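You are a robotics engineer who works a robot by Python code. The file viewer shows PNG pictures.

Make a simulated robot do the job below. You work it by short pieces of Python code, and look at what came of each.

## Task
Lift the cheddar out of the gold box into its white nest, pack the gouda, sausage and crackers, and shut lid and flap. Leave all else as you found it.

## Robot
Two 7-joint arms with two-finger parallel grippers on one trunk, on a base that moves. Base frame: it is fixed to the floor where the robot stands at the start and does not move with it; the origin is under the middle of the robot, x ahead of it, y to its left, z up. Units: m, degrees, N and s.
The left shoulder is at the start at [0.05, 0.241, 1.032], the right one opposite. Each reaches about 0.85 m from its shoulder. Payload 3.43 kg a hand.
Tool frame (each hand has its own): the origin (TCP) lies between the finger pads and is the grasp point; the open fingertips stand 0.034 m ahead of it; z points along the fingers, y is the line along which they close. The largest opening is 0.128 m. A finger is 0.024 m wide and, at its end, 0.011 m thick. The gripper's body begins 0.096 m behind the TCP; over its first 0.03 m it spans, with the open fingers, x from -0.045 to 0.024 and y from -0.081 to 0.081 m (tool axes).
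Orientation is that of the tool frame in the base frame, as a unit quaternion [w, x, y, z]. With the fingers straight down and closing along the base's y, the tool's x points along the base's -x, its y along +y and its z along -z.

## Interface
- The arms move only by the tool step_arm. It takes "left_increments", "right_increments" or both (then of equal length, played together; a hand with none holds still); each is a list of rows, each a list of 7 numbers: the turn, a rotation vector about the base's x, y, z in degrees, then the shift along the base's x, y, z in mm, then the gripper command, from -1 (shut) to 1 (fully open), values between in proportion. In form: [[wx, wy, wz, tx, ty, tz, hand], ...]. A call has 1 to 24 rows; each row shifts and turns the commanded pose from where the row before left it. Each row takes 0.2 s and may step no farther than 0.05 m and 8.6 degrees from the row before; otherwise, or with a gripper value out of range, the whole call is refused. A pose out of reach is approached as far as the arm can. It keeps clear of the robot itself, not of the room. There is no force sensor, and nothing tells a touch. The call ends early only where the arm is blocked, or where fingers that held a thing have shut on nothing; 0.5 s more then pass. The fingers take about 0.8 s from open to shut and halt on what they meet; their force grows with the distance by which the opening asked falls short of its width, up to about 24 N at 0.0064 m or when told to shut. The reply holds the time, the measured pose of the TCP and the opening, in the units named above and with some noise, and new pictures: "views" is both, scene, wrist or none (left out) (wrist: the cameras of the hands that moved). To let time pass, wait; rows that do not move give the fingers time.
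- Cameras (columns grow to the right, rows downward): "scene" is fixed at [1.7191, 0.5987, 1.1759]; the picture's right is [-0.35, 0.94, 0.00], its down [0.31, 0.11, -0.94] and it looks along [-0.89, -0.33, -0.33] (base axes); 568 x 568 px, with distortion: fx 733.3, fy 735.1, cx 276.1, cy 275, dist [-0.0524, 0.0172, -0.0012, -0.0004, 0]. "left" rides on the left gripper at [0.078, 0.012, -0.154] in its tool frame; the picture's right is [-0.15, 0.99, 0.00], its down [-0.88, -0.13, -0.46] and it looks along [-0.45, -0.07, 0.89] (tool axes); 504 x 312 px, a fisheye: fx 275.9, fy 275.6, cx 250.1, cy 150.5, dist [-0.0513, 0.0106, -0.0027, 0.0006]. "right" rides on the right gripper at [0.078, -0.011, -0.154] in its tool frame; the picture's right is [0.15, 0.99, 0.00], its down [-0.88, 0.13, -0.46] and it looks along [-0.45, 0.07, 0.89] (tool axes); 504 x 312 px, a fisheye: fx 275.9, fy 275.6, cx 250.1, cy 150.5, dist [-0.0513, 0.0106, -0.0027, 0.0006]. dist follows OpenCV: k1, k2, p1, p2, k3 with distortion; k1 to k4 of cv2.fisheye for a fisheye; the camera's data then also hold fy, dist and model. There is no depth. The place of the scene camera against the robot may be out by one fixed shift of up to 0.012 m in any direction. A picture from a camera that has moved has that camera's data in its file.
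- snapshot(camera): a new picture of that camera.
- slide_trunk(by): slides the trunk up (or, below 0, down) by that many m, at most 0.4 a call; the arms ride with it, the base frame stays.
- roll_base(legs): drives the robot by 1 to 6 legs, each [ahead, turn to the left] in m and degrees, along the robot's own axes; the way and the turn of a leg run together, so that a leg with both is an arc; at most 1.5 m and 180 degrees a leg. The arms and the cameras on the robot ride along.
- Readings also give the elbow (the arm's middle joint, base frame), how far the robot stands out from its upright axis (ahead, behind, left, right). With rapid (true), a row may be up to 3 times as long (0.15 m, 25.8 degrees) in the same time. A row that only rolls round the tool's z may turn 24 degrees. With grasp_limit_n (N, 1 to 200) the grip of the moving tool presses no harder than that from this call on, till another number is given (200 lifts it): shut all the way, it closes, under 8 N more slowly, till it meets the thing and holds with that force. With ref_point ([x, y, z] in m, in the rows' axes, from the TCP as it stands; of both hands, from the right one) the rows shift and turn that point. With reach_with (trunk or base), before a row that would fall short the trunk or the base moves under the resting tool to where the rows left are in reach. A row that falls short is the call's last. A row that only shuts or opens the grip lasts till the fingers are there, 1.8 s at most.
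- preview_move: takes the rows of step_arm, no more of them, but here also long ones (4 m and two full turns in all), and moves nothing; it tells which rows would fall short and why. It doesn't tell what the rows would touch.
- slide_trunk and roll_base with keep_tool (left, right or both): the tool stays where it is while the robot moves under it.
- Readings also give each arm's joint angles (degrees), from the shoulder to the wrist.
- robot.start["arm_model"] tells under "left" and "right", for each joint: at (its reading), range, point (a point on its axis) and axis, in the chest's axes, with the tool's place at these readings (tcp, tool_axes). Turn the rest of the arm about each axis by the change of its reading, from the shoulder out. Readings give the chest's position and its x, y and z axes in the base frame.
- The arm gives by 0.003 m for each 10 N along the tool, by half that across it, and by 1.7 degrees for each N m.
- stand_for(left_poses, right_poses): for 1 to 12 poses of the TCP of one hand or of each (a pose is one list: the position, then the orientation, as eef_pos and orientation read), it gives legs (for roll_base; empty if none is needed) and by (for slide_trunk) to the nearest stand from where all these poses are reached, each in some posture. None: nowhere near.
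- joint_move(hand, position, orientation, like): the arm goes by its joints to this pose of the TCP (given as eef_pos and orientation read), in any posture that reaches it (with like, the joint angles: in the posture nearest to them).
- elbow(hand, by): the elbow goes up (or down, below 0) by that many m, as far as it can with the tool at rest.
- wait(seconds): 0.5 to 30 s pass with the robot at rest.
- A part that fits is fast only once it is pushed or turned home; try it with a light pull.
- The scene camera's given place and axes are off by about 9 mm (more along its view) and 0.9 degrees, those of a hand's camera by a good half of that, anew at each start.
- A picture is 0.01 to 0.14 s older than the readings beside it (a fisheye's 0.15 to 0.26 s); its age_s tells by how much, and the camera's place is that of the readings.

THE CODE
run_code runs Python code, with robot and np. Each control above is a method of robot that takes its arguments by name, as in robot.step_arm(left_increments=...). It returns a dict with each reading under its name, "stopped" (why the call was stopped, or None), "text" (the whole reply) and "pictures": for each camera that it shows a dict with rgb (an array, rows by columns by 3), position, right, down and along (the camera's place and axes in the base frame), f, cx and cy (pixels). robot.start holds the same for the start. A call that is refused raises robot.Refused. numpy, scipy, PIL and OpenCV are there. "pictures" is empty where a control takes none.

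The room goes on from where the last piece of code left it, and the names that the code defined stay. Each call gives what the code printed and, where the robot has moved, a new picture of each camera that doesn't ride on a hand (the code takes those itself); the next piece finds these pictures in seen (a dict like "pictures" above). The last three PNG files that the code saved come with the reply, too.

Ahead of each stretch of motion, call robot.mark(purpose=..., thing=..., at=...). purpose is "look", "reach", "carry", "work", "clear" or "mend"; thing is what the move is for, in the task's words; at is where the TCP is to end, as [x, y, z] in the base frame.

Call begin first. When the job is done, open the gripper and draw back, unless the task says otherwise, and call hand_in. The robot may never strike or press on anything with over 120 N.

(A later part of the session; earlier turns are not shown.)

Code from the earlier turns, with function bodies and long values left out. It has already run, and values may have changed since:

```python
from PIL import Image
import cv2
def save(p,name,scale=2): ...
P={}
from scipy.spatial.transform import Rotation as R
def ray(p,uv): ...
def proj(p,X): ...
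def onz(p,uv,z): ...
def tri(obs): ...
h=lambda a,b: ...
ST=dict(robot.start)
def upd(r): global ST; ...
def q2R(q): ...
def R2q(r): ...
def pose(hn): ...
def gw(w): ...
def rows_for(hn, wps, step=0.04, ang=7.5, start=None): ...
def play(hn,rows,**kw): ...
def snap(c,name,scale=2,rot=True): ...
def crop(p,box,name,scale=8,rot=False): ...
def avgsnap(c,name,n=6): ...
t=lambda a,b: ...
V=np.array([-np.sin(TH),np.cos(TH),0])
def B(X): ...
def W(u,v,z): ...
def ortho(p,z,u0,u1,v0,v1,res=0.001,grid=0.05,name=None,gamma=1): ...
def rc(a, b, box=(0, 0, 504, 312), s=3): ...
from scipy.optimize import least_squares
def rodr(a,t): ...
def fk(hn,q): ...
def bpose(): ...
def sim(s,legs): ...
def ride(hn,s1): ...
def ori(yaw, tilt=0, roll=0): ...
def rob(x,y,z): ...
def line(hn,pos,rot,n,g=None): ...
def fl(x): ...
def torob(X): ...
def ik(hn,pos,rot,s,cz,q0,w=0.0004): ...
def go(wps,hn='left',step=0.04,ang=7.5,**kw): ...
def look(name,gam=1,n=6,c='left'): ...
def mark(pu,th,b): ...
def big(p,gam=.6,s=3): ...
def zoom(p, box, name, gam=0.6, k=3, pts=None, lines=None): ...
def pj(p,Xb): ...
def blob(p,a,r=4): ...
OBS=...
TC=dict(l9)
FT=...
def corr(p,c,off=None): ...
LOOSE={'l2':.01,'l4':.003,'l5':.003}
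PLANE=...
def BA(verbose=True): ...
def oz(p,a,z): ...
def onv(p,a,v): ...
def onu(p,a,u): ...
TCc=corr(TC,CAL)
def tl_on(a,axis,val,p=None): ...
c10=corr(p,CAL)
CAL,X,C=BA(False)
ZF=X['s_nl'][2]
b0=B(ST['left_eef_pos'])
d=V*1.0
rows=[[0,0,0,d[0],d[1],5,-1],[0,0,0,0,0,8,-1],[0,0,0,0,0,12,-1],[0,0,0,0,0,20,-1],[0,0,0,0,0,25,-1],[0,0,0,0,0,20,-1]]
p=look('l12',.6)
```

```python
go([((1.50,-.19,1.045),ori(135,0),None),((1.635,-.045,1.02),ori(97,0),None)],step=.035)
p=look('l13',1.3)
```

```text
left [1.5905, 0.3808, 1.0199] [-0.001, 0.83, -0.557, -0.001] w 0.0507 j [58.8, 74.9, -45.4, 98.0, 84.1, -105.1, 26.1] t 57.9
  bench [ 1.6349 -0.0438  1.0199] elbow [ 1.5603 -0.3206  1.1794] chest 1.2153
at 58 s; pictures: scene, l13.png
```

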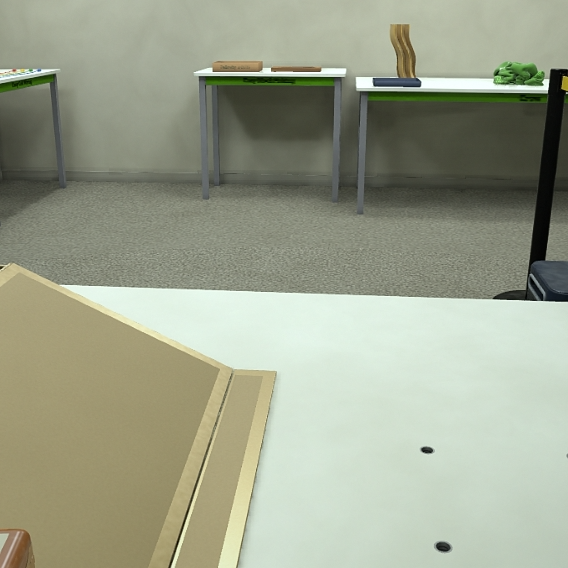

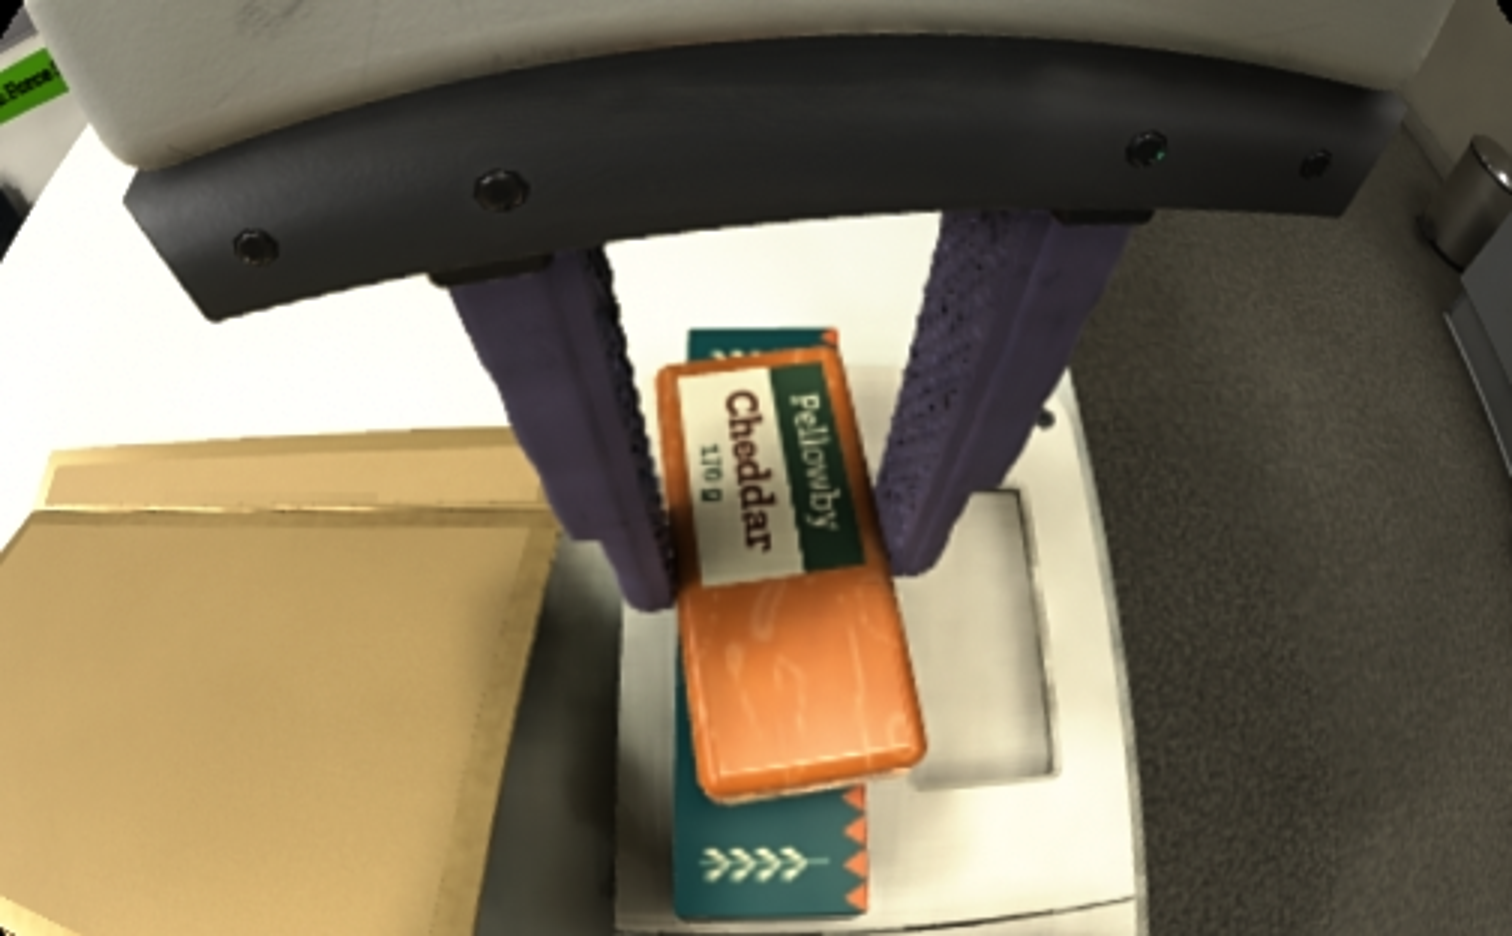

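```python
for v in ['l9','l10']:
    for k in ['lab_w','lab_nl']: OBS[v].pop(k,None)
OBS['l13']=dict(w_fr=(1022,488),w_nr=(1060,776),w_nl=(912,791),screw=(1046,419),k_fl=(687,328),k_fr=(838,327),k_nl=(675,921),k_nr=(868,913),flap_f=(52,451),fold_f=(36,508))
OBS['l5'].update(w_fr=(1248,689),w_nr=(1110,731),w_nl=(1082,657),screw=blob(P['l5'],(1289,693)),k_fl=(1236,502),k_fr=(1268,552),k_nl=(1005,540),k_nr=(1031,603))
OBS['l8'].update(k_fl=(1445,733),k_fr=(1478,822))
OBS['l12']=dict(s_nl=(937,844),n_nl=(989,893),n_nr=(1050,874),s_nr=(1073,810),c_nl=(1153,930),c_nr=(1283,870),flap_f=(1411,390),fold_f=(1378,394),hinge_f=(1183,298))
OBS['l5'].update(hinge_f=(824,239)); OBS['l7'].update(hinge_f=(59,912))
import inspect
FIXZ={'s_nl':.9203}
def BA(verbose=True):
    vs=list(OBS); names=sorted({n for v in vs for n in OBS[v] if sum(n in OBS[x] for x in vs)>1})
    X0=np.array([tri([(P[v],rc(*OBS[v][n])) for v in vs if n in OBS[v]])[0] for n in names]); nv=len(vs)
    def f(x,rep=False):
        c=x[:6]; ft=x[6:9]; off=x[9:9+6*nv].reshape(nv,6); X=x[9+6*nv:].reshape(-1,3); r=[c[:3]/.009,c[3:]/.004,ft/np.array([.001,.001,.001])]
        for i,v in enumerate(vs):
            q=corr(P[v],c,off[i]); ns=[n for n in OBS[v] if n in names]
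            e=proj(q,X[[names.index(n) for n in ns]])-np.array([rc(*OBS[v][n]) for n in ns]); r.append(e.ravel()/.4)
            sg=LOOSE.get(v,.0007); r.append(off[i]/np.array([sg,sg,.0007,.0012,.0012,max(.0012,sg)]))
            if rep: print(v,'rms',np.sqrt((e**2).mean()).round(2),'worst',ns[np.abs(e).max(1).argmax()],np.abs(e).max().round(1),'off',(B(off[i,:3])*1000).round(1),np.degrees(off[i,3:]).round(2))
        q=corr(TC,c); e=proj(q,[[sx*(.012+ft[0]),sy*(w/2+ft[1]),.034+ft[2]] for w,sx,sy,_ in FT])-np.array([rc(*a[3]) for a in FT]); r.append(e.ravel()/.7)
        for pl in PLANE:
            z=X[[names.index(n) for n in pl if n in names],2]; r.append((z-z.mean())/.0003)
        for n,z in FIXZ.items(): r.append([(X[names.index(n),2]-z)/.0005])
        return np.concatenate(r)
    s=least_squares(f,np.r_[np.zeros(9+6*nv),X0.ravel()],x_scale=.001,loss='soft_l1',f_scale=2,max_nfev=20); x=s.x
    X={n:B(a) for n,a in zip(names,x[9+6*nv:].reshape(-1,3))}
    f(x,True); print('cam rot',np.degrees(x[:3]),'shift',x[3:6]*1000,'ft',x[6:9]*1000)
    if verbose:
        for i,n in enumerate(names): print(n,X[n])
    return x[:6],X,{v:corr(P[v],x[:6],x[9+6*i:15+6*i]) for i,v in enumerate(vs)}
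# nominal mount, from same-reply readings
rr=[robot.snapshot(camera='left') for _ in range(4)]
print([k for k in rr[0].keys()])
p00=P['left0']; TC['position']=np.array([.078,.012,-.154])
if 'left_eef_pos' in rr[0]:
    pcs=[q2R(x['left_orientation']).inv().apply(x['pictures']['left']['position']-np.array(x['left_eef_pos'])) for x in rr]; print(np.array(pcs)); TC['position']=np.mean(pcs,0)
print(np.array([x['pictures']['left']['position'] for x in rr]))
PLANE+= [['w_fr','w_nr','w_nl'],['k_fl','k_fr','k_nl','k_nr']]
CAL,X,C=BA()
ortho(C['l13'],X['w_nr'][2],1.55,1.80,-.18,.1,.00025,.02,'a.png',2);
```

```text
['stopped', 'text', 'taken', 'pictures']
[[1.6078 0.3051 1.1727]
 [1.6078 0.3051 1.1727]
 [1.6078 0.3051 1.1727]
 [1.6078 0.3051 1.1727]]
l8 rms 0.33 worst n_fl 1.1 off [-0.5 -1.3  0.1] [ 0.   -0.01  0.11]
l9 rms 0.25 worst jar 0.5 off [0.9 1.4 0.4] [ 0.03 -0.02 -0.07]
l7 rms 0.38 worst flap_f 1.0 off [-0.3  0.6  0.2] [ 0.03  0.07 -0.1 ]
l5 rms 0.42 worst w_nl 1.4 off [-1.5 -0.7  0.8] [0.02 0.09 0.  ]
l4 rms 0.13 worst flap_n 0.3 off [0.4 2.7 0.1] [ 0.02  0.01 -0.01]
l2 rms 0.55 worst flap_f 1.4 off [-13.9  -3.4  -0.6] [-0.03  0.11  0.46]
l10 rms 0.29 worst c_nr 0.5 off [-0.3 -0.6  0.2] [-0.01  0.01  0.03]
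l13 rms 0.24 worst fold_f 0.6 off [ 0.1 -0.2  0.3] [-0.01  0.01  0.01]
l12 rms 0.29 worst c_nr 0.6 off [ 0.3  0.1 -1.6] [-0.06 -0.05 -0.01]
cam rot [-0.0713 -0.0476 -0.0397] shift [4.0574 0.1971 3.5027] ft [-0.3939  0.7853 -0.4278]
c_nl [ 1.4229 -0.2548  0.9203]
c_nr [ 1.422  -0.1949  0.9202]
flap_f [1.1987 0.0683 0.8623]
flap_n [1.5487 0.0691 0.8628]
fold_f [1.1993 0.0301 0.8636]
h1 [1.3217 0.2034 0.8609]
h2 [1.4374 0.2023 0.8609]
h3 [1.323  0.319  0.8609]
h4 [1.4387 0.318  0.8609]
hinge_f [ 1.1974 -0.184   0.9635]
hinge_n [ 1.5485 -0.1867  0.966 ]
jar [ 1.4123 -0.2744  0.9201]
k_fl [1.6056 0.073  0.9243]
k_fr [1.6616 0.0725 0.9243]
k_nl [ 1.6039 -0.1348  0.9243]
k_nr [ 1.6598 -0.1341  0.9241]
lab_l [ 1.2473 -0.3612  0.9299]
lab_nr [ 1.3043 -0.3476  0.9293]
lab_r [ 1.248  -0.3473  0.9308]
n_fl [ 1.2062 -0.3098  0.9202]
n_fr [ 1.2057 -0.2888  0.9203]
n_nl [ 1.3924 -0.3105  0.9202]
n_nli [ 1.3726 -0.3102  0.9202]
n_nr [ 1.3922 -0.2888  0.9204]
n_nri [ 1.3724 -0.2889  0.9201]
s_fl [ 1.2258 -0.3241  0.9203]
s_nl [ 1.3721 -0.3245  0.9201]
s_nr [ 1.3719 -0.2759  0.9203]
screw [1.758  0.0606 0.8761]
tin [ 1.4485 -0.1947  0.9203]
w_fr [1.7415 0.0282 0.8738]
w_nl [ 1.6835 -0.0924  0.874 ]
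w_nr [ 1.7415 -0.0925  0.8737]
at 58 s; pictures: a.png
```

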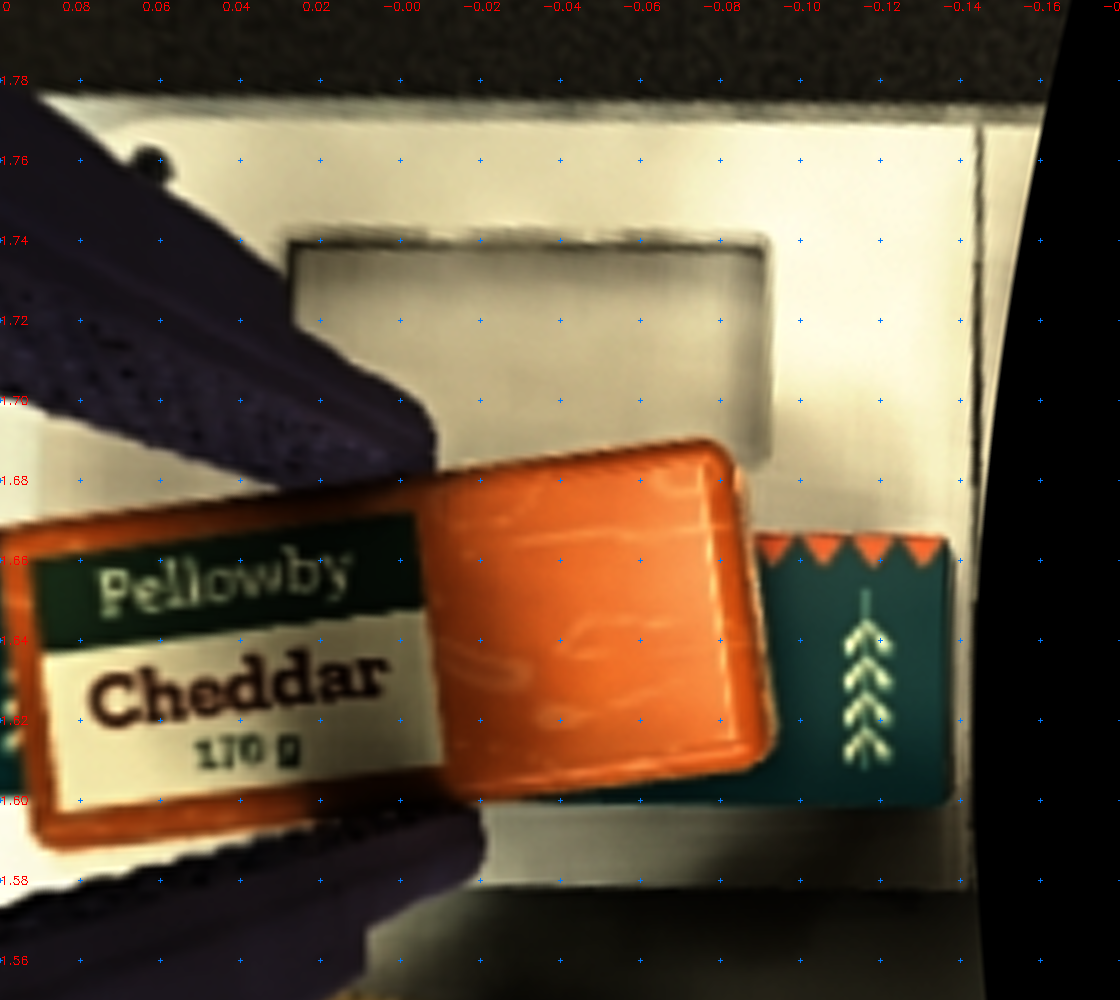

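```python
TC['position']=np.array([.0778,.0115,-.154]); CAL,X,C=BA(False); TCc=corr(TC,CAL)
ed={n:tl_on(a,2,.029)*1000 for n,a in dict(far1=(690,358),far2=(800,346),near1=(740,797),near2=(890,773),l1=(656,385),l2=(698,770),r1=(846,362),r2=(926,735)).items()};print(ed)
cx=(ed['far1'][0]+ed['far2'][0]+ed['near1'][0]+ed['near2'][0])/4000; print('in hand x',cx)
wc=(X['w_fr']+X['w_nl'])/2; print(wc,X['w_fr'],X['w_nr'],X['w_nl'])
# keep a filtered estimate of the commanded pose
CMD={'left':pose('left')}
def go(wps,hn='left',step=0.04,ang=7.5,free=True,**kw):
    w=[((W(*x[0]) if x[0] is not None else None),)+tuple(x[1:]) for x in wps]
    st=CMD.get(hn) or pose(hn)
    rows=rows_for(hn,w,step,ang,start=st)
    pv=robot.preview_move(**{hn+'_increments':rows[:24]})['text']
    if 'every row' not in pv: raise RuntimeError('NOT MOVED: '+pv)
    r=play(hn,rows,**kw); p,ro=st
    for x in rows: p=p+np.array(x[3:6])/1000; ro=R.from_rotvec(x[:3],degrees=True)*ro
    pm,rm=pose(hn); e=pm-p; er=(rm*ro.inv()).as_rotvec(degrees=True)
    if r.get('stopped'): CMD[hn]=(pm,rm); raise RuntimeError('stopped '+str(r['stopped']))
    k=.35 if free else 0
    CMD[hn]=(p+k*e,R.from_rotvec(k*er,degrees=True)*ro)
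    print('  bench',B(pm),'err mm',(B(e)*1000).round(1),'deg',B(er).round(2),'elbow',B(ST[hn+'_elbow']),'chest',ST['chest position'][2]); return r
go([((1.705,wc[1]+cx,.995),ori(90,0),None),((wc[0],wc[1]+cx,.97),None,None),((wc[0],wc[1]+cx,.937),None,None,.018)],step=.03)
p=look('l14',1.3)
ortho(corr(p,CAL),X['w_nr'][2],1.6,1.80,-.15,.1,.00025,.02,'a.png',2);
```

```text
l8 rms 0.33 worst n_fl 1.1 off [-0.6 -1.2  0. ] [ 0.   -0.01  0.11]
l9 rms 0.25 worst jar 0.5 off [0.8 1.4 0.4] [ 0.03 -0.02 -0.07]
l7 rms 0.38 worst flap_f 1.0 off [-0.3  0.5  0.2] [ 0.03  0.07 -0.1 ]
l5 rms 0.42 worst w_nl 1.4 off [-1.7 -0.5  0.8] [0.02 0.09 0.  ]
l4 rms 0.13 worst flap_n 0.3 off [0.3 2.6 0.1] [ 0.02  0.01 -0.01]
l2 rms 0.54 worst flap_f 1.4 off [-14.   -4.3  -0.6] [-0.03  0.11  0.44]
l10 rms 0.29 worst c_nr 0.5 off [-0.3 -0.6  0.2] [-0.01  0.01  0.03]
l13 rms 0.24 worst fold_f 0.6 off [ 0.2 -0.2  0.3] [-0.01  0.01  0.01]
l12 rms 0.29 worst c_nr 0.6 off [ 0.3  0.1 -1.6] [-0.06 -0.05 -0.01]
cam rot [-0.0705 -0.028  -0.0748] shift [ 4.4463 -0.035   3.533 ] ft [-0.4034  0.7386 -0.4637]
{'far1': array([-55.8005,  15.3746,  29.    ]), 'far2': array([-55.4782, -14.4769,  29.    ]), 'near1': array([58.616 , 17.3825, 29.    ]), 'near2': array([ 58.5579, -15.5465,  29.    ]), 'l1': array([-48.4404,  25.1461,  29.    ]), 'l2': array([51.4254, 25.552 , 29.    ]), 'r1': array([-48.5509, -25.8072,  29.    ]), 'r2': array([ 51.5468, -25.0736,  29.    ])}
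in hand x 0.0014738047355588684
[ 1.7122 -0.0323  0.8737] [1.7411 0.0281 0.8736] [ 1.7412 -0.0927  0.8735] [ 1.6832 -0.0926  0.8738]
left [1.6606, 0.4127, 0.9351] [0.001, 0.792, -0.61, 0.004] w 0.0507 j [53.6, 67.3, -53.0, 103.3, 78.1, -96.0, 30.4] t 59.5
  bench [ 1.7108 -0.0312  0.9351] err mm [-1.3 -0.4 -1.9] deg [-0.43 -0.19 -0.21] elbow [ 1.5728 -0.2968  1.1486] chest 1.2149
at 60 s; pictures: scene, l14.png, a.png
```

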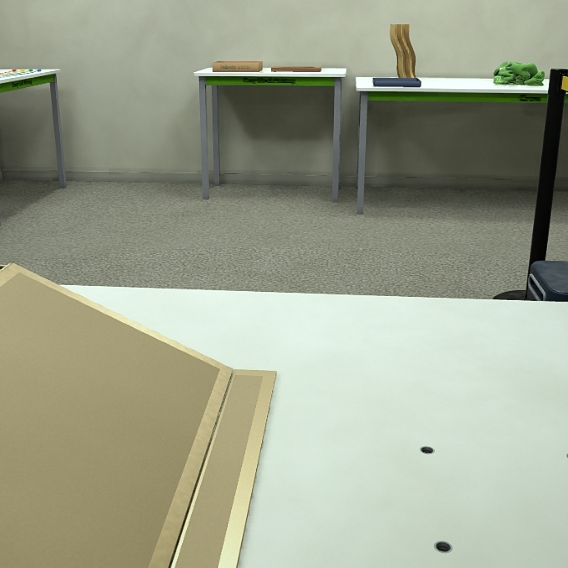

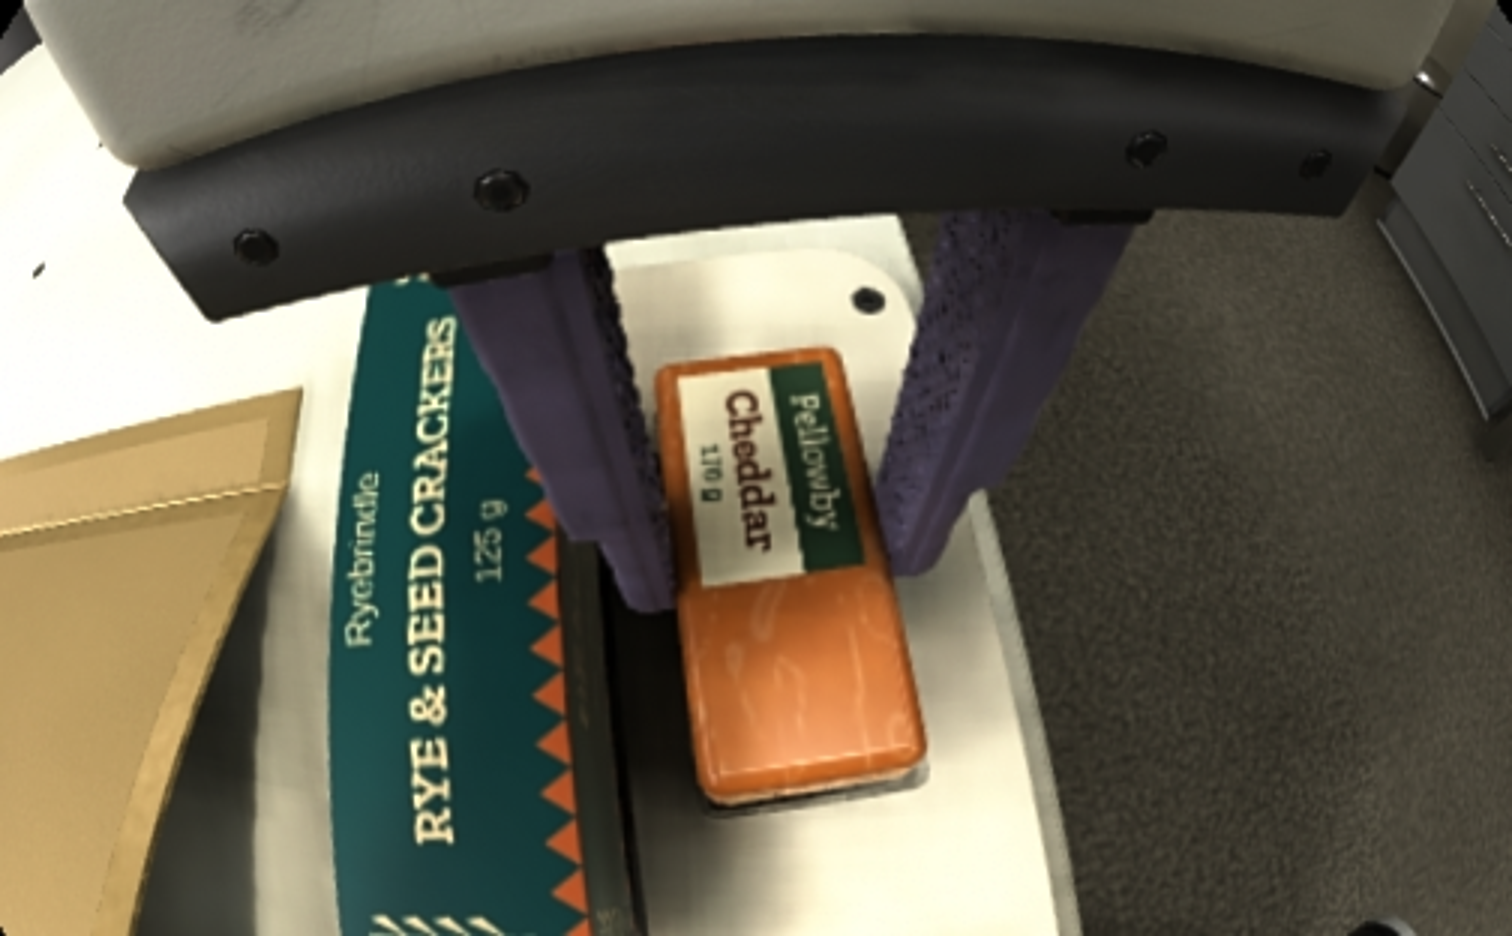

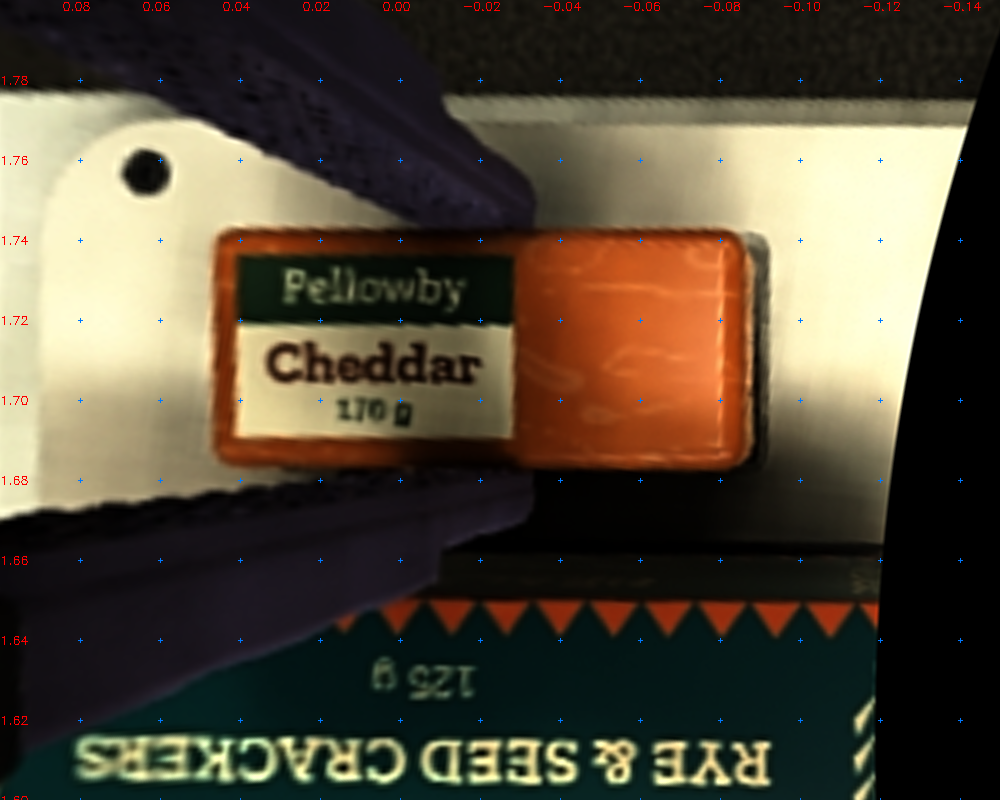

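```python
def lower(u,v,z1,zmin,rot,dz=.0025,thr=.0015,first=.007):
    z=z1; go([((u,v,z),rot,None,first)],free=False)
    while ST['left_eef_pos'][2]-z<thr and z>zmin+1e-6:
        z=max(zmin,z-dz); go([((u,v,z),rot,None)],free=False)
    return z
lower(1.7124,wc[1]+cx,.9155,.9105,ori(90,0),thr=.0008)
p=look('l15',1.0)
```

```text
left [1.6616, 0.4136, 0.9173] [-0.001, 0.792, -0.61, 0.0] w 0.0507 j [51.5, 67.1, -53.8, 103.2, 76.4, -93.1, 30.5] t 60.5
  bench [ 1.712  -0.0305  0.9173] err mm [-0.4  0.2  1.8] deg [ 0.07 -0.09 -0.21] elbow [ 1.5752 -0.2996  1.1373] chest 1.2149
at 61 s; pictures: scene, l15.png
```

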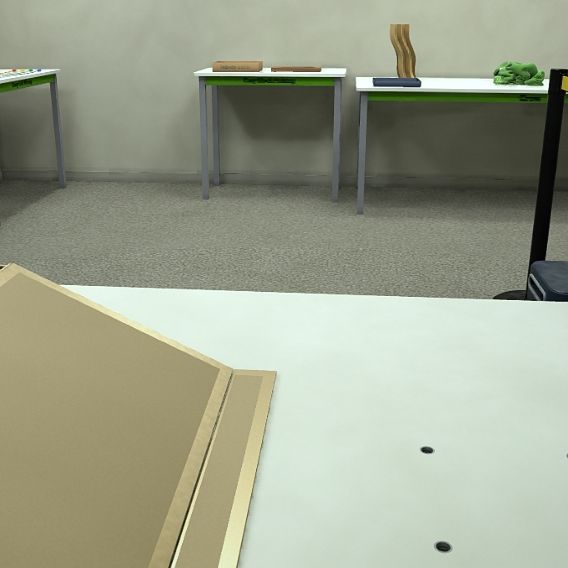

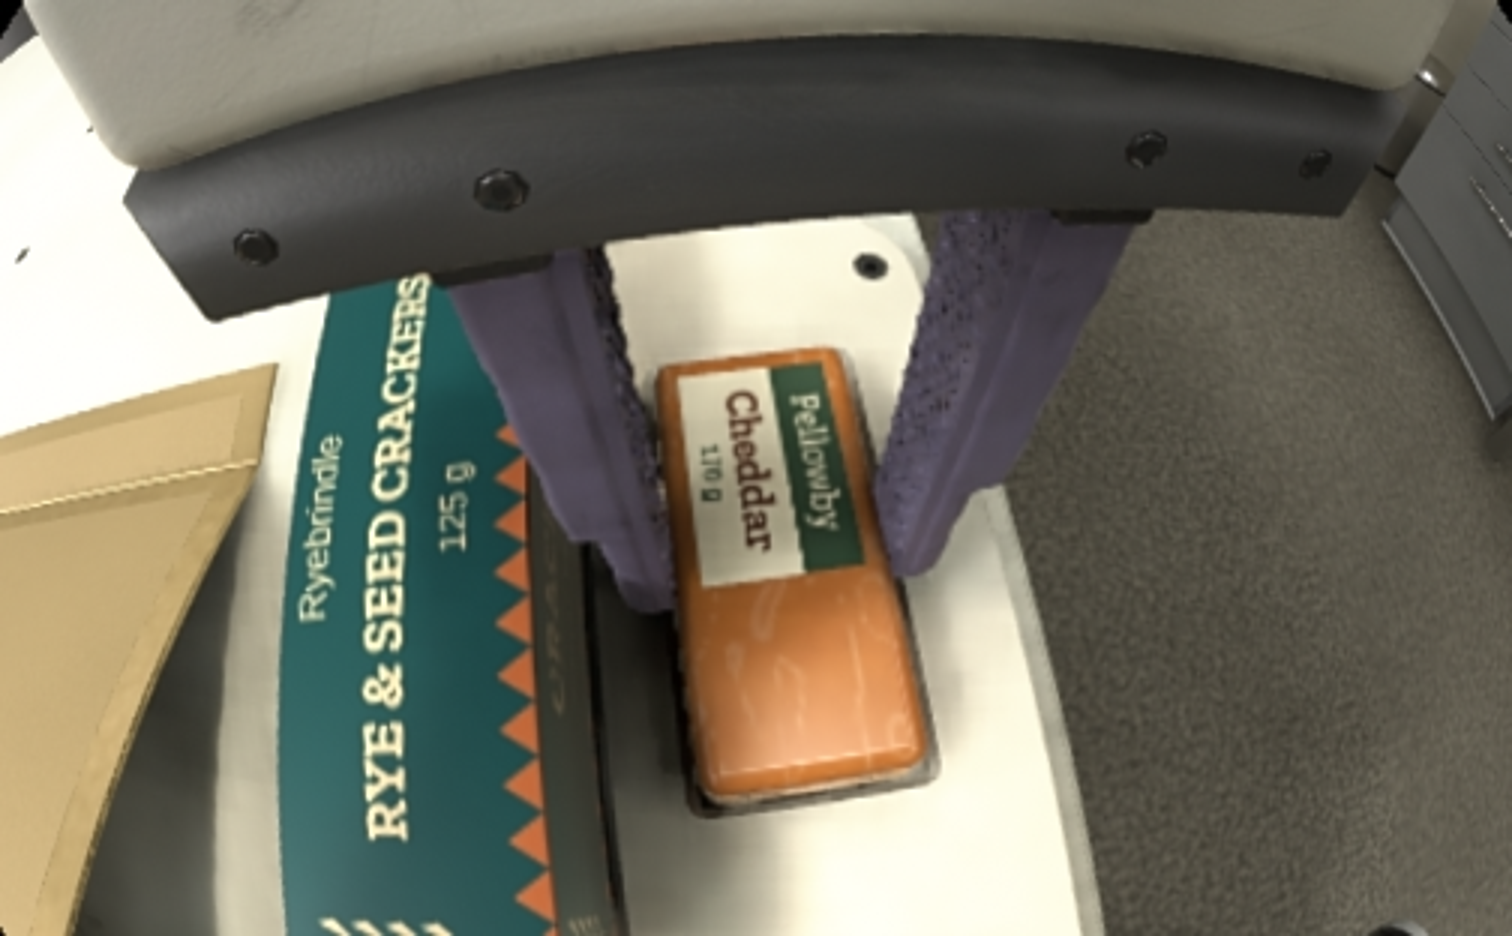

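```python
mark('clear','cheddar',(1.70,-.03,1.02))
go([(None,None,gw(.062))],free=False)
go([((1.7124,-.031,.975),None,None,.03),((1.70,-.03,1.02),ori(105,0),gw(.09))])
p=look('l16',1.0)
c7=C['l7']
print([oz(c7,a,.886) for a in [(806,492),(937,511),(932,553),(791,533)]],[oz(c7,a,.861) for a in [(793,553),(928,573)]])
ortho(c7,.884,1.48,1.68,.33,.52,.00025,.02,'a.png',1);
```

```text
left [1.6618, 0.4135, 0.9174] [-0.001, 0.792, -0.61, 0.0] w 0.0617 j [51.5, 67.1, -53.8, 103.2, 76.4, -93.1, 30.5] t 61.3
  bench [ 1.7122 -0.0307  0.9174] err mm [-0.2  0.1  1.9] deg [ 0.07 -0.09 -0.21] elbow [ 1.5752 -0.2996  1.1373] chest 1.2149
left [1.6503, 0.4129, 1.0209] [-0.001, 0.866, -0.5, 0.003] w 0.0896 j [62.3, 66.7, -47.3, 102.0, 83.1, -108.7, 44.6] t 62.6
  bench [ 1.7009 -0.0283  1.0209] err mm [0.9 1.7 0.9] deg [-0.16 -0.32 -0.  ] elbow [ 1.5758 -0.284   1.1648] chest 1.2149
[array([1.5129, 0.4269, 0.886 ]), array([1.6249, 0.4365, 0.886 ]), array([1.6302, 0.3887, 0.886 ]), array([1.5158, 0.3774, 0.886 ])] [array([1.5166, 0.3785, 0.861 ]), array([1.6294, 0.3891, 0.861 ])]
at 63 s; pictures: scene, l16.png, a.png
```

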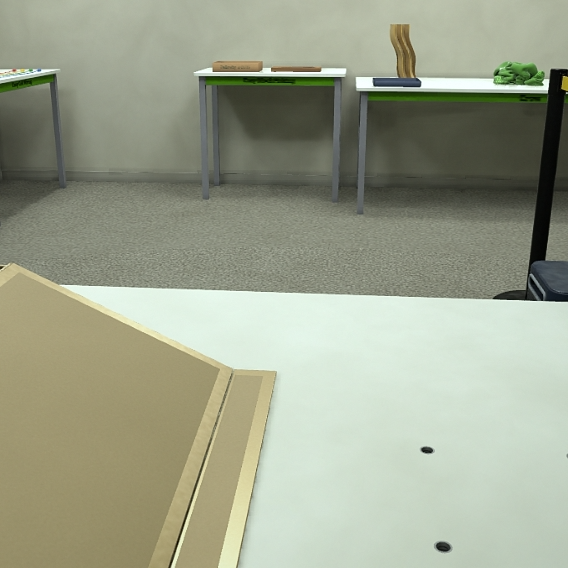

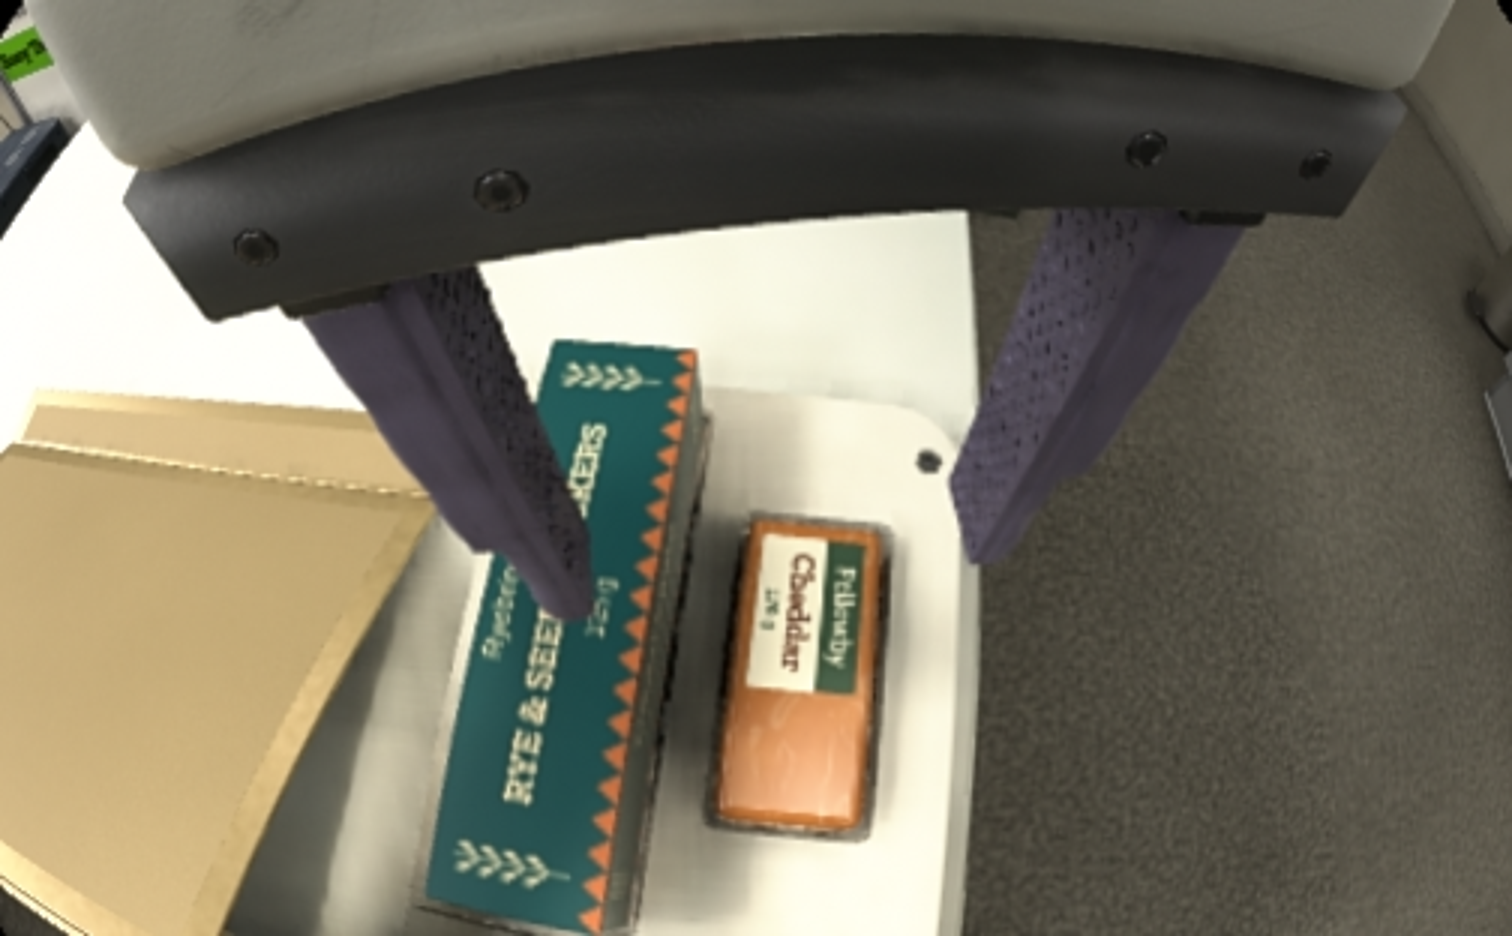

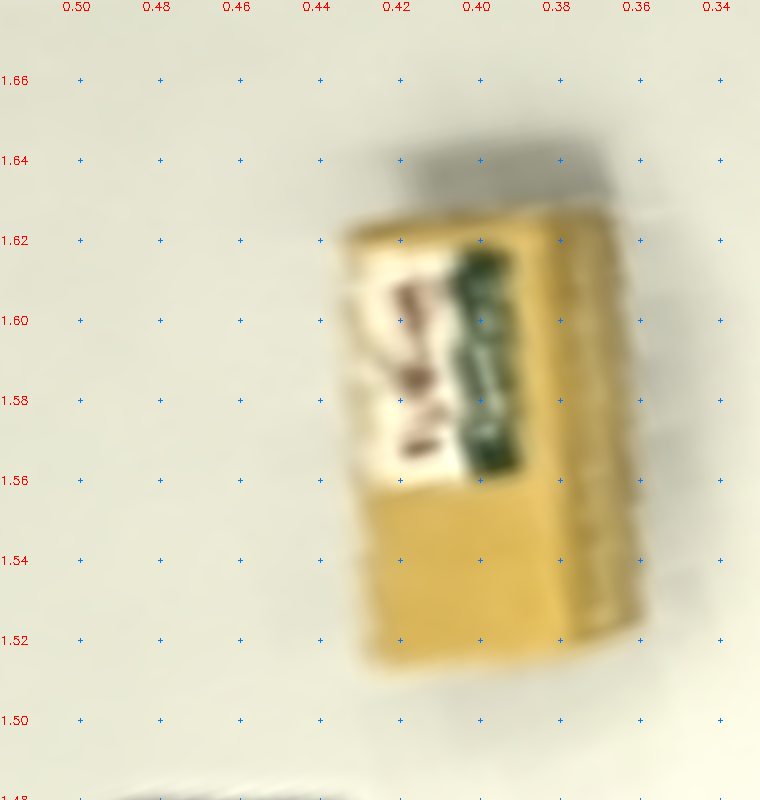

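```python
mark('reach','gouda',(1.571,.407,.912))
r=upd(robot.roll_base(legs=[[0.37,0]]));print(bpose()); CMD['left']=pose('left')
go([((1.585,.408,.99),ori(185,0),gw(.075))],ang=8.2)
p=look('l17',1.0); c=corr(p,CAL)
ortho(c,.882,1.48,1.68,.33,.50,.0002,.01,'a.png',1);
```

```text
[ 2.0925 -0.0921 90.4   ]
left [1.4257, 0.8046, 0.9911] [0.001, 0.985, 0.174, -0.003] w 0.0744 j [63.6, 59.7, -44.9, 70.3, 69.5, -105.6, 97.4] t 67.9
  bench [1.5854 0.4082 0.9911] err mm [0.4 0.2 1.1] deg [-0.08  0.35  0.04] elbow [1.5936 0.1164 1.1519] chest 1.215
at 68 s; pictures: scene, l17.png, a.png
```

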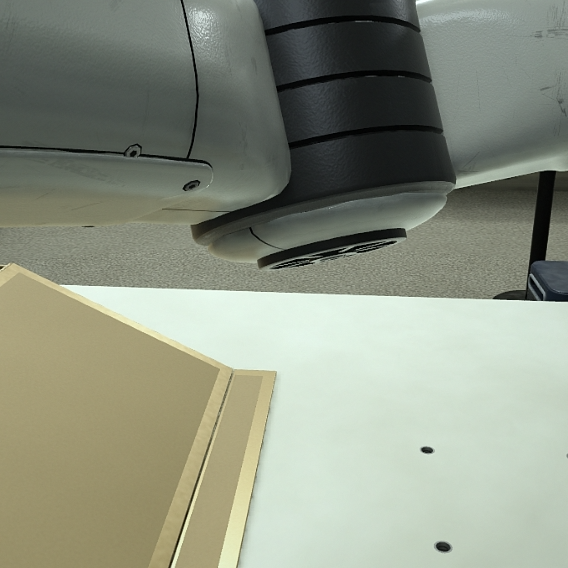

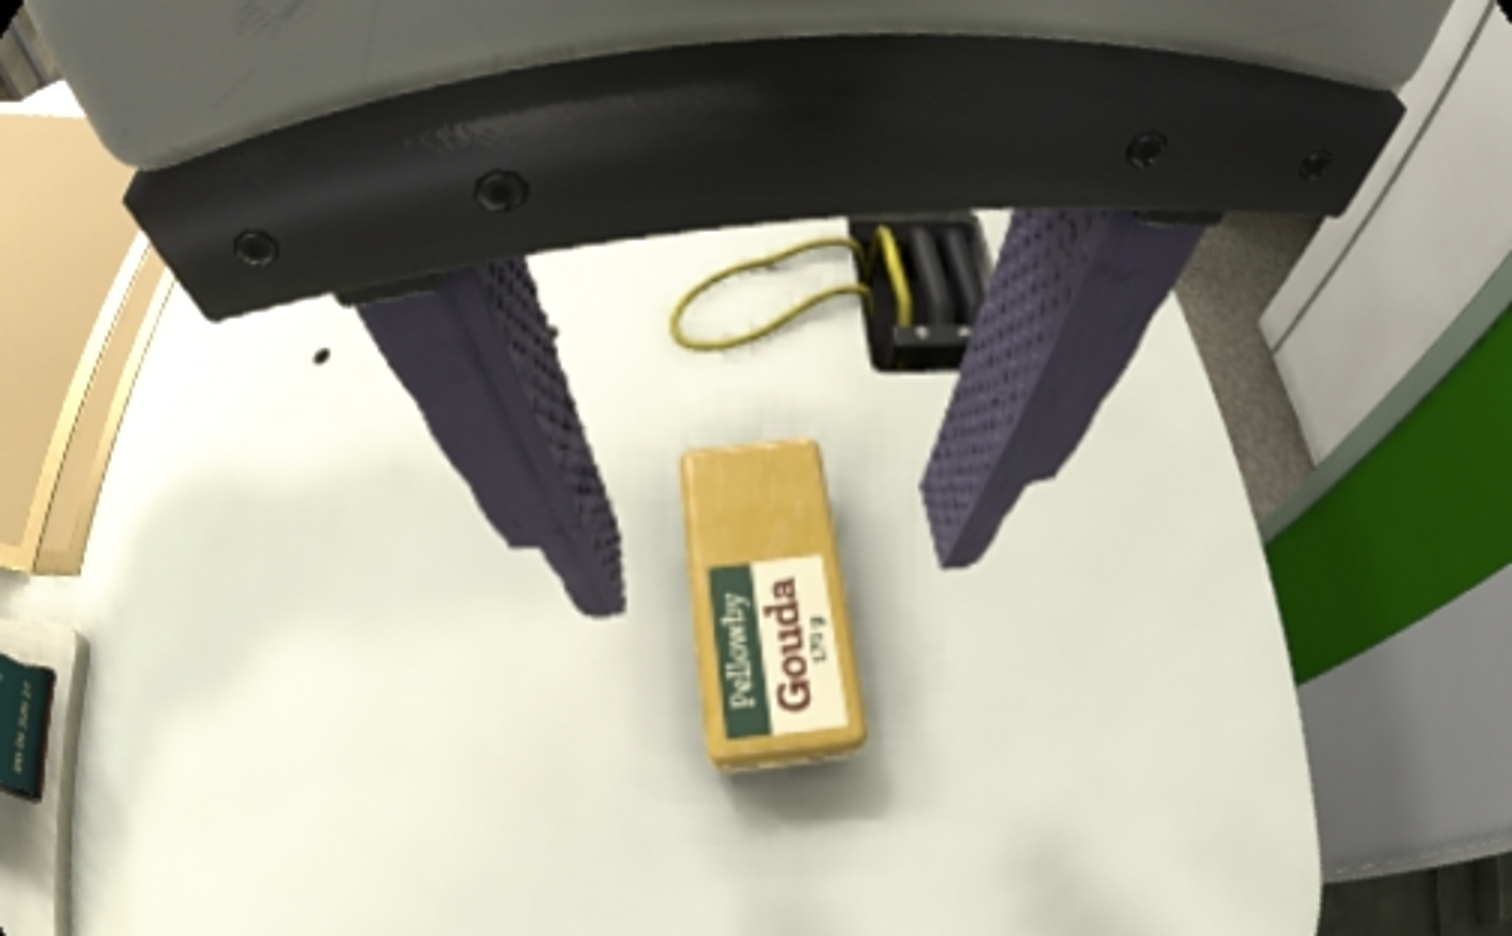

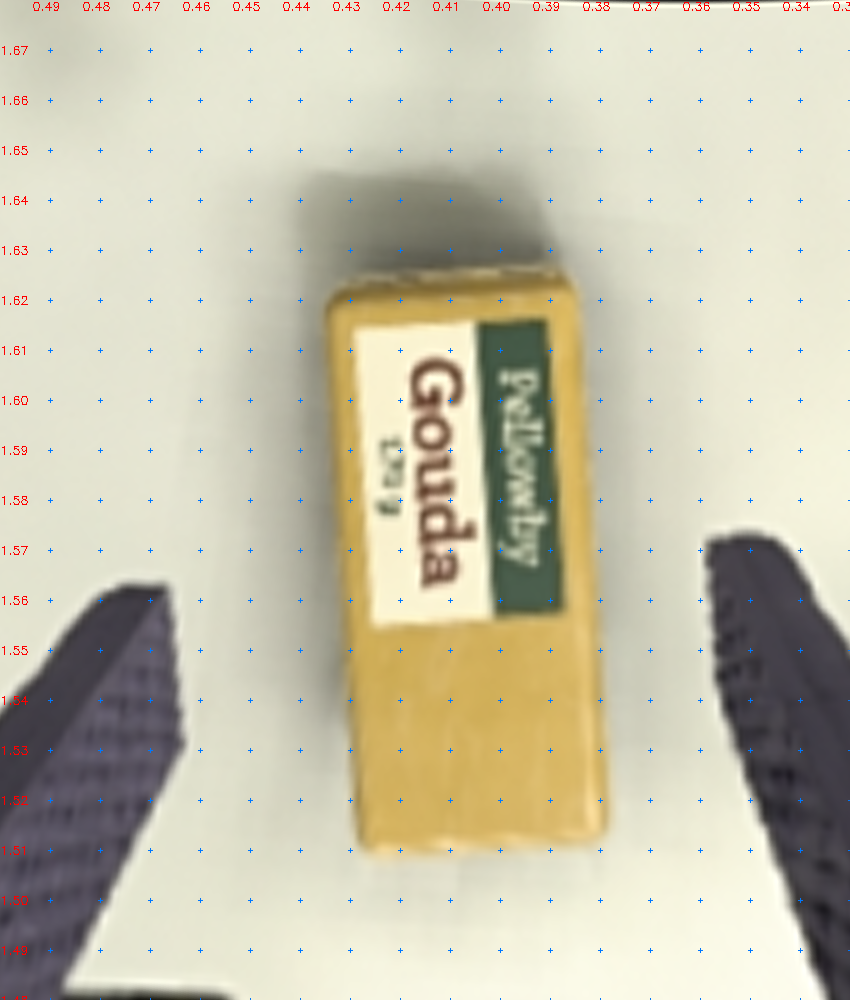

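```python
c17=corr(P['l17'],CAL); bx=(180,112,250,156)
print('h4',oz(c17,blob(P['l17'],(321,355),5),X['h4'][2]),X['h4'])
for a,b in [((708,567),(352,274)),((728,741),(632,322)),((750,563),(362,230)),((772,736),(640,274)),((822,555),(380,146))]:
    Y,e=tri([(c17,rc(*a)),(C['l7'],rc(*b,bx,12))]);print(B(Y),e)
c16=corr(P['l16'],CAL);c15=corr(P['l15'],CAL)
for c,pts,zs in [(c17,[(708,567),(728,741),(848,726),(822,555)],[.886,.889,.892]),(c16,[(865,545),(857,693),(747,686),(763,533)],[.893,.896]),(c15,[(823,362),(864,565),(701,587),(677,376)],[.893,.896])]:
    for z in zs:
        q=np.array([oz(c,a,z) for a in pts]); print(z,np.linalg.norm(q-np.roll(q,1,0),axis=1)*1000,q.mean(0))
```

```text
h4 [1.4346 0.202  0.8608] [1.4383 0.3175 0.8608]
[1.5609 0.3873 0.8873] [np.float64(1.5), np.float64(0.6)]
[1.6186 0.3913 0.8859] [np.float64(1.0), np.float64(0.4)]
[1.5594 0.4012 0.8857] [np.float64(1.3), np.float64(0.5)]
[1.6175 0.405  0.8856] [np.float64(0.8), np.float64(0.3)]
[1.5573 0.4255 0.8859] [np.float64(0.6), np.float64(0.2)]
0.886 [38.2194 59.0426 37.6184 58.7038] [1.5872 0.4083 0.886 ]
0.889 [37.7705 58.3493 37.1767 58.0144] [1.588  0.4082 0.889 ]
0.892 [37.3217 57.6559 36.7349 57.325 ] [1.5889 0.4081 0.892 ]
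0.893 [37.857  55.9323 38.0531 57.9627] [ 1.7125 -0.014   0.893 ]
0.896 [37.451  55.3324 37.645  57.341 ] [ 1.7124 -0.015   0.896 ]
0.893 [37.8937 56.8245 37.2649 57.7415] [ 1.7115 -0.0132  0.893 ]
0.896 [37.2412 55.8461 36.6233 56.7473] [ 1.7112 -0.0148  0.896 ]
at 68 s; pictures: none, as the robot has not moved
```

```python
go([((1.567,.4062,.945),ori(183.5,0),gw(.068),.025),((1.567,.4062,.911),None,None,.017)])
go([(None,None,-1)],free=False)
assert .046<ST['left_grip_width']<.055
mark('carry','gouda',(1.296,-.366,.954))
go([((1.567,.4062,.935),None,None,.012),((1.55,.36,1.035),ori(182,0),None)])
p=look('l18',1.0)
def toolortho(p,z,name,gam=1,xr=.075,yr=.05,res=.0002):
    xs=np.arange(-xr,xr,res); ys=np.arange(yr,-yr,-res); yy,xx=np.meshgrid(ys,xs)
    uv=proj(TCc,np.stack([xx,yy,np.full_like(xx,z)],-1).reshape(-1,3)).reshape(*xx.shape,2).astype(np.float32)
    im=cv2.remap((255*(p['rgb']/255.)**gam).astype(np.uint8),uv[...,0],uv[...,1],cv2.INTER_CUBIC)
    for x in np.arange(-np.floor(xr*100),xr*100)/100:
        cv2.putText(im,'%d'%round(x*1000),(0,int((x+xr)/res)+4),0,.4,(255,0,0),1)
        for y in np.arange(-np.floor(yr*100),yr*100)/100: cv2.drawMarker(im,(int(round((yr-y)/res)),int(round((x+xr)/res))),(0,120,255),cv2.MARKER_CROSS,5,1)
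    for y in np.arange(-np.floor(yr*100),yr*100)/100: cv2.putText(im,'%d'%round(y*1000),(int((yr-y)/res)-8,10),0,.4,(255,0,0),1)
    if name: Image.fromarray(im).save(name)
    return im
Image.fromarray(np.hstack([toolortho(P['l11'],.029,None),toolortho(p,.029,None)])).save('a.png')
```

```text
left [1.4085, 0.798, 0.9107] [-0.001, 0.987, 0.16, 0.0] w 0.0674 j [56.0, 60.0, -47.8, 66.0, 70.5, -93.6, 92.4] t 69.3
  bench [1.567  0.4063 0.9107] err mm [ 0.   0.1 -0.3] deg [ 0.11 -0.01 -0.08] elbow [1.5928 0.1026 1.1348] chest 1.2148
left [1.4085, 0.7979, 0.9107] [-0.001, 0.987, 0.16, 0.0] w 0.0506 j [56.1, 60.0, -47.8, 65.9, 70.4, -93.7, 92.4] t 70.3
  bench [1.567  0.4062 0.9107] err mm [ 0.  -0.1 -0.2] deg [ 0.07 -0.01 -0.05] elbow [1.5928 0.1026 1.1348] chest 1.2148
left [1.4055, 0.7476, 1.0355] [-0.002, 0.989, 0.147, -0.001] w 0.0506 j [63.2, 69.8, -41.8, 77.1, 75.3, -109.6, 92.6] t 72.0
  bench [1.5511 0.3584 1.0355] err mm [ 1.1 -1.6  0.5] deg [ 0.24  0.09 -0.09] elbow [1.5678 0.0736 1.175 ] chest 1.2148
at 72 s; pictures: scene, l18.png, a.png
```

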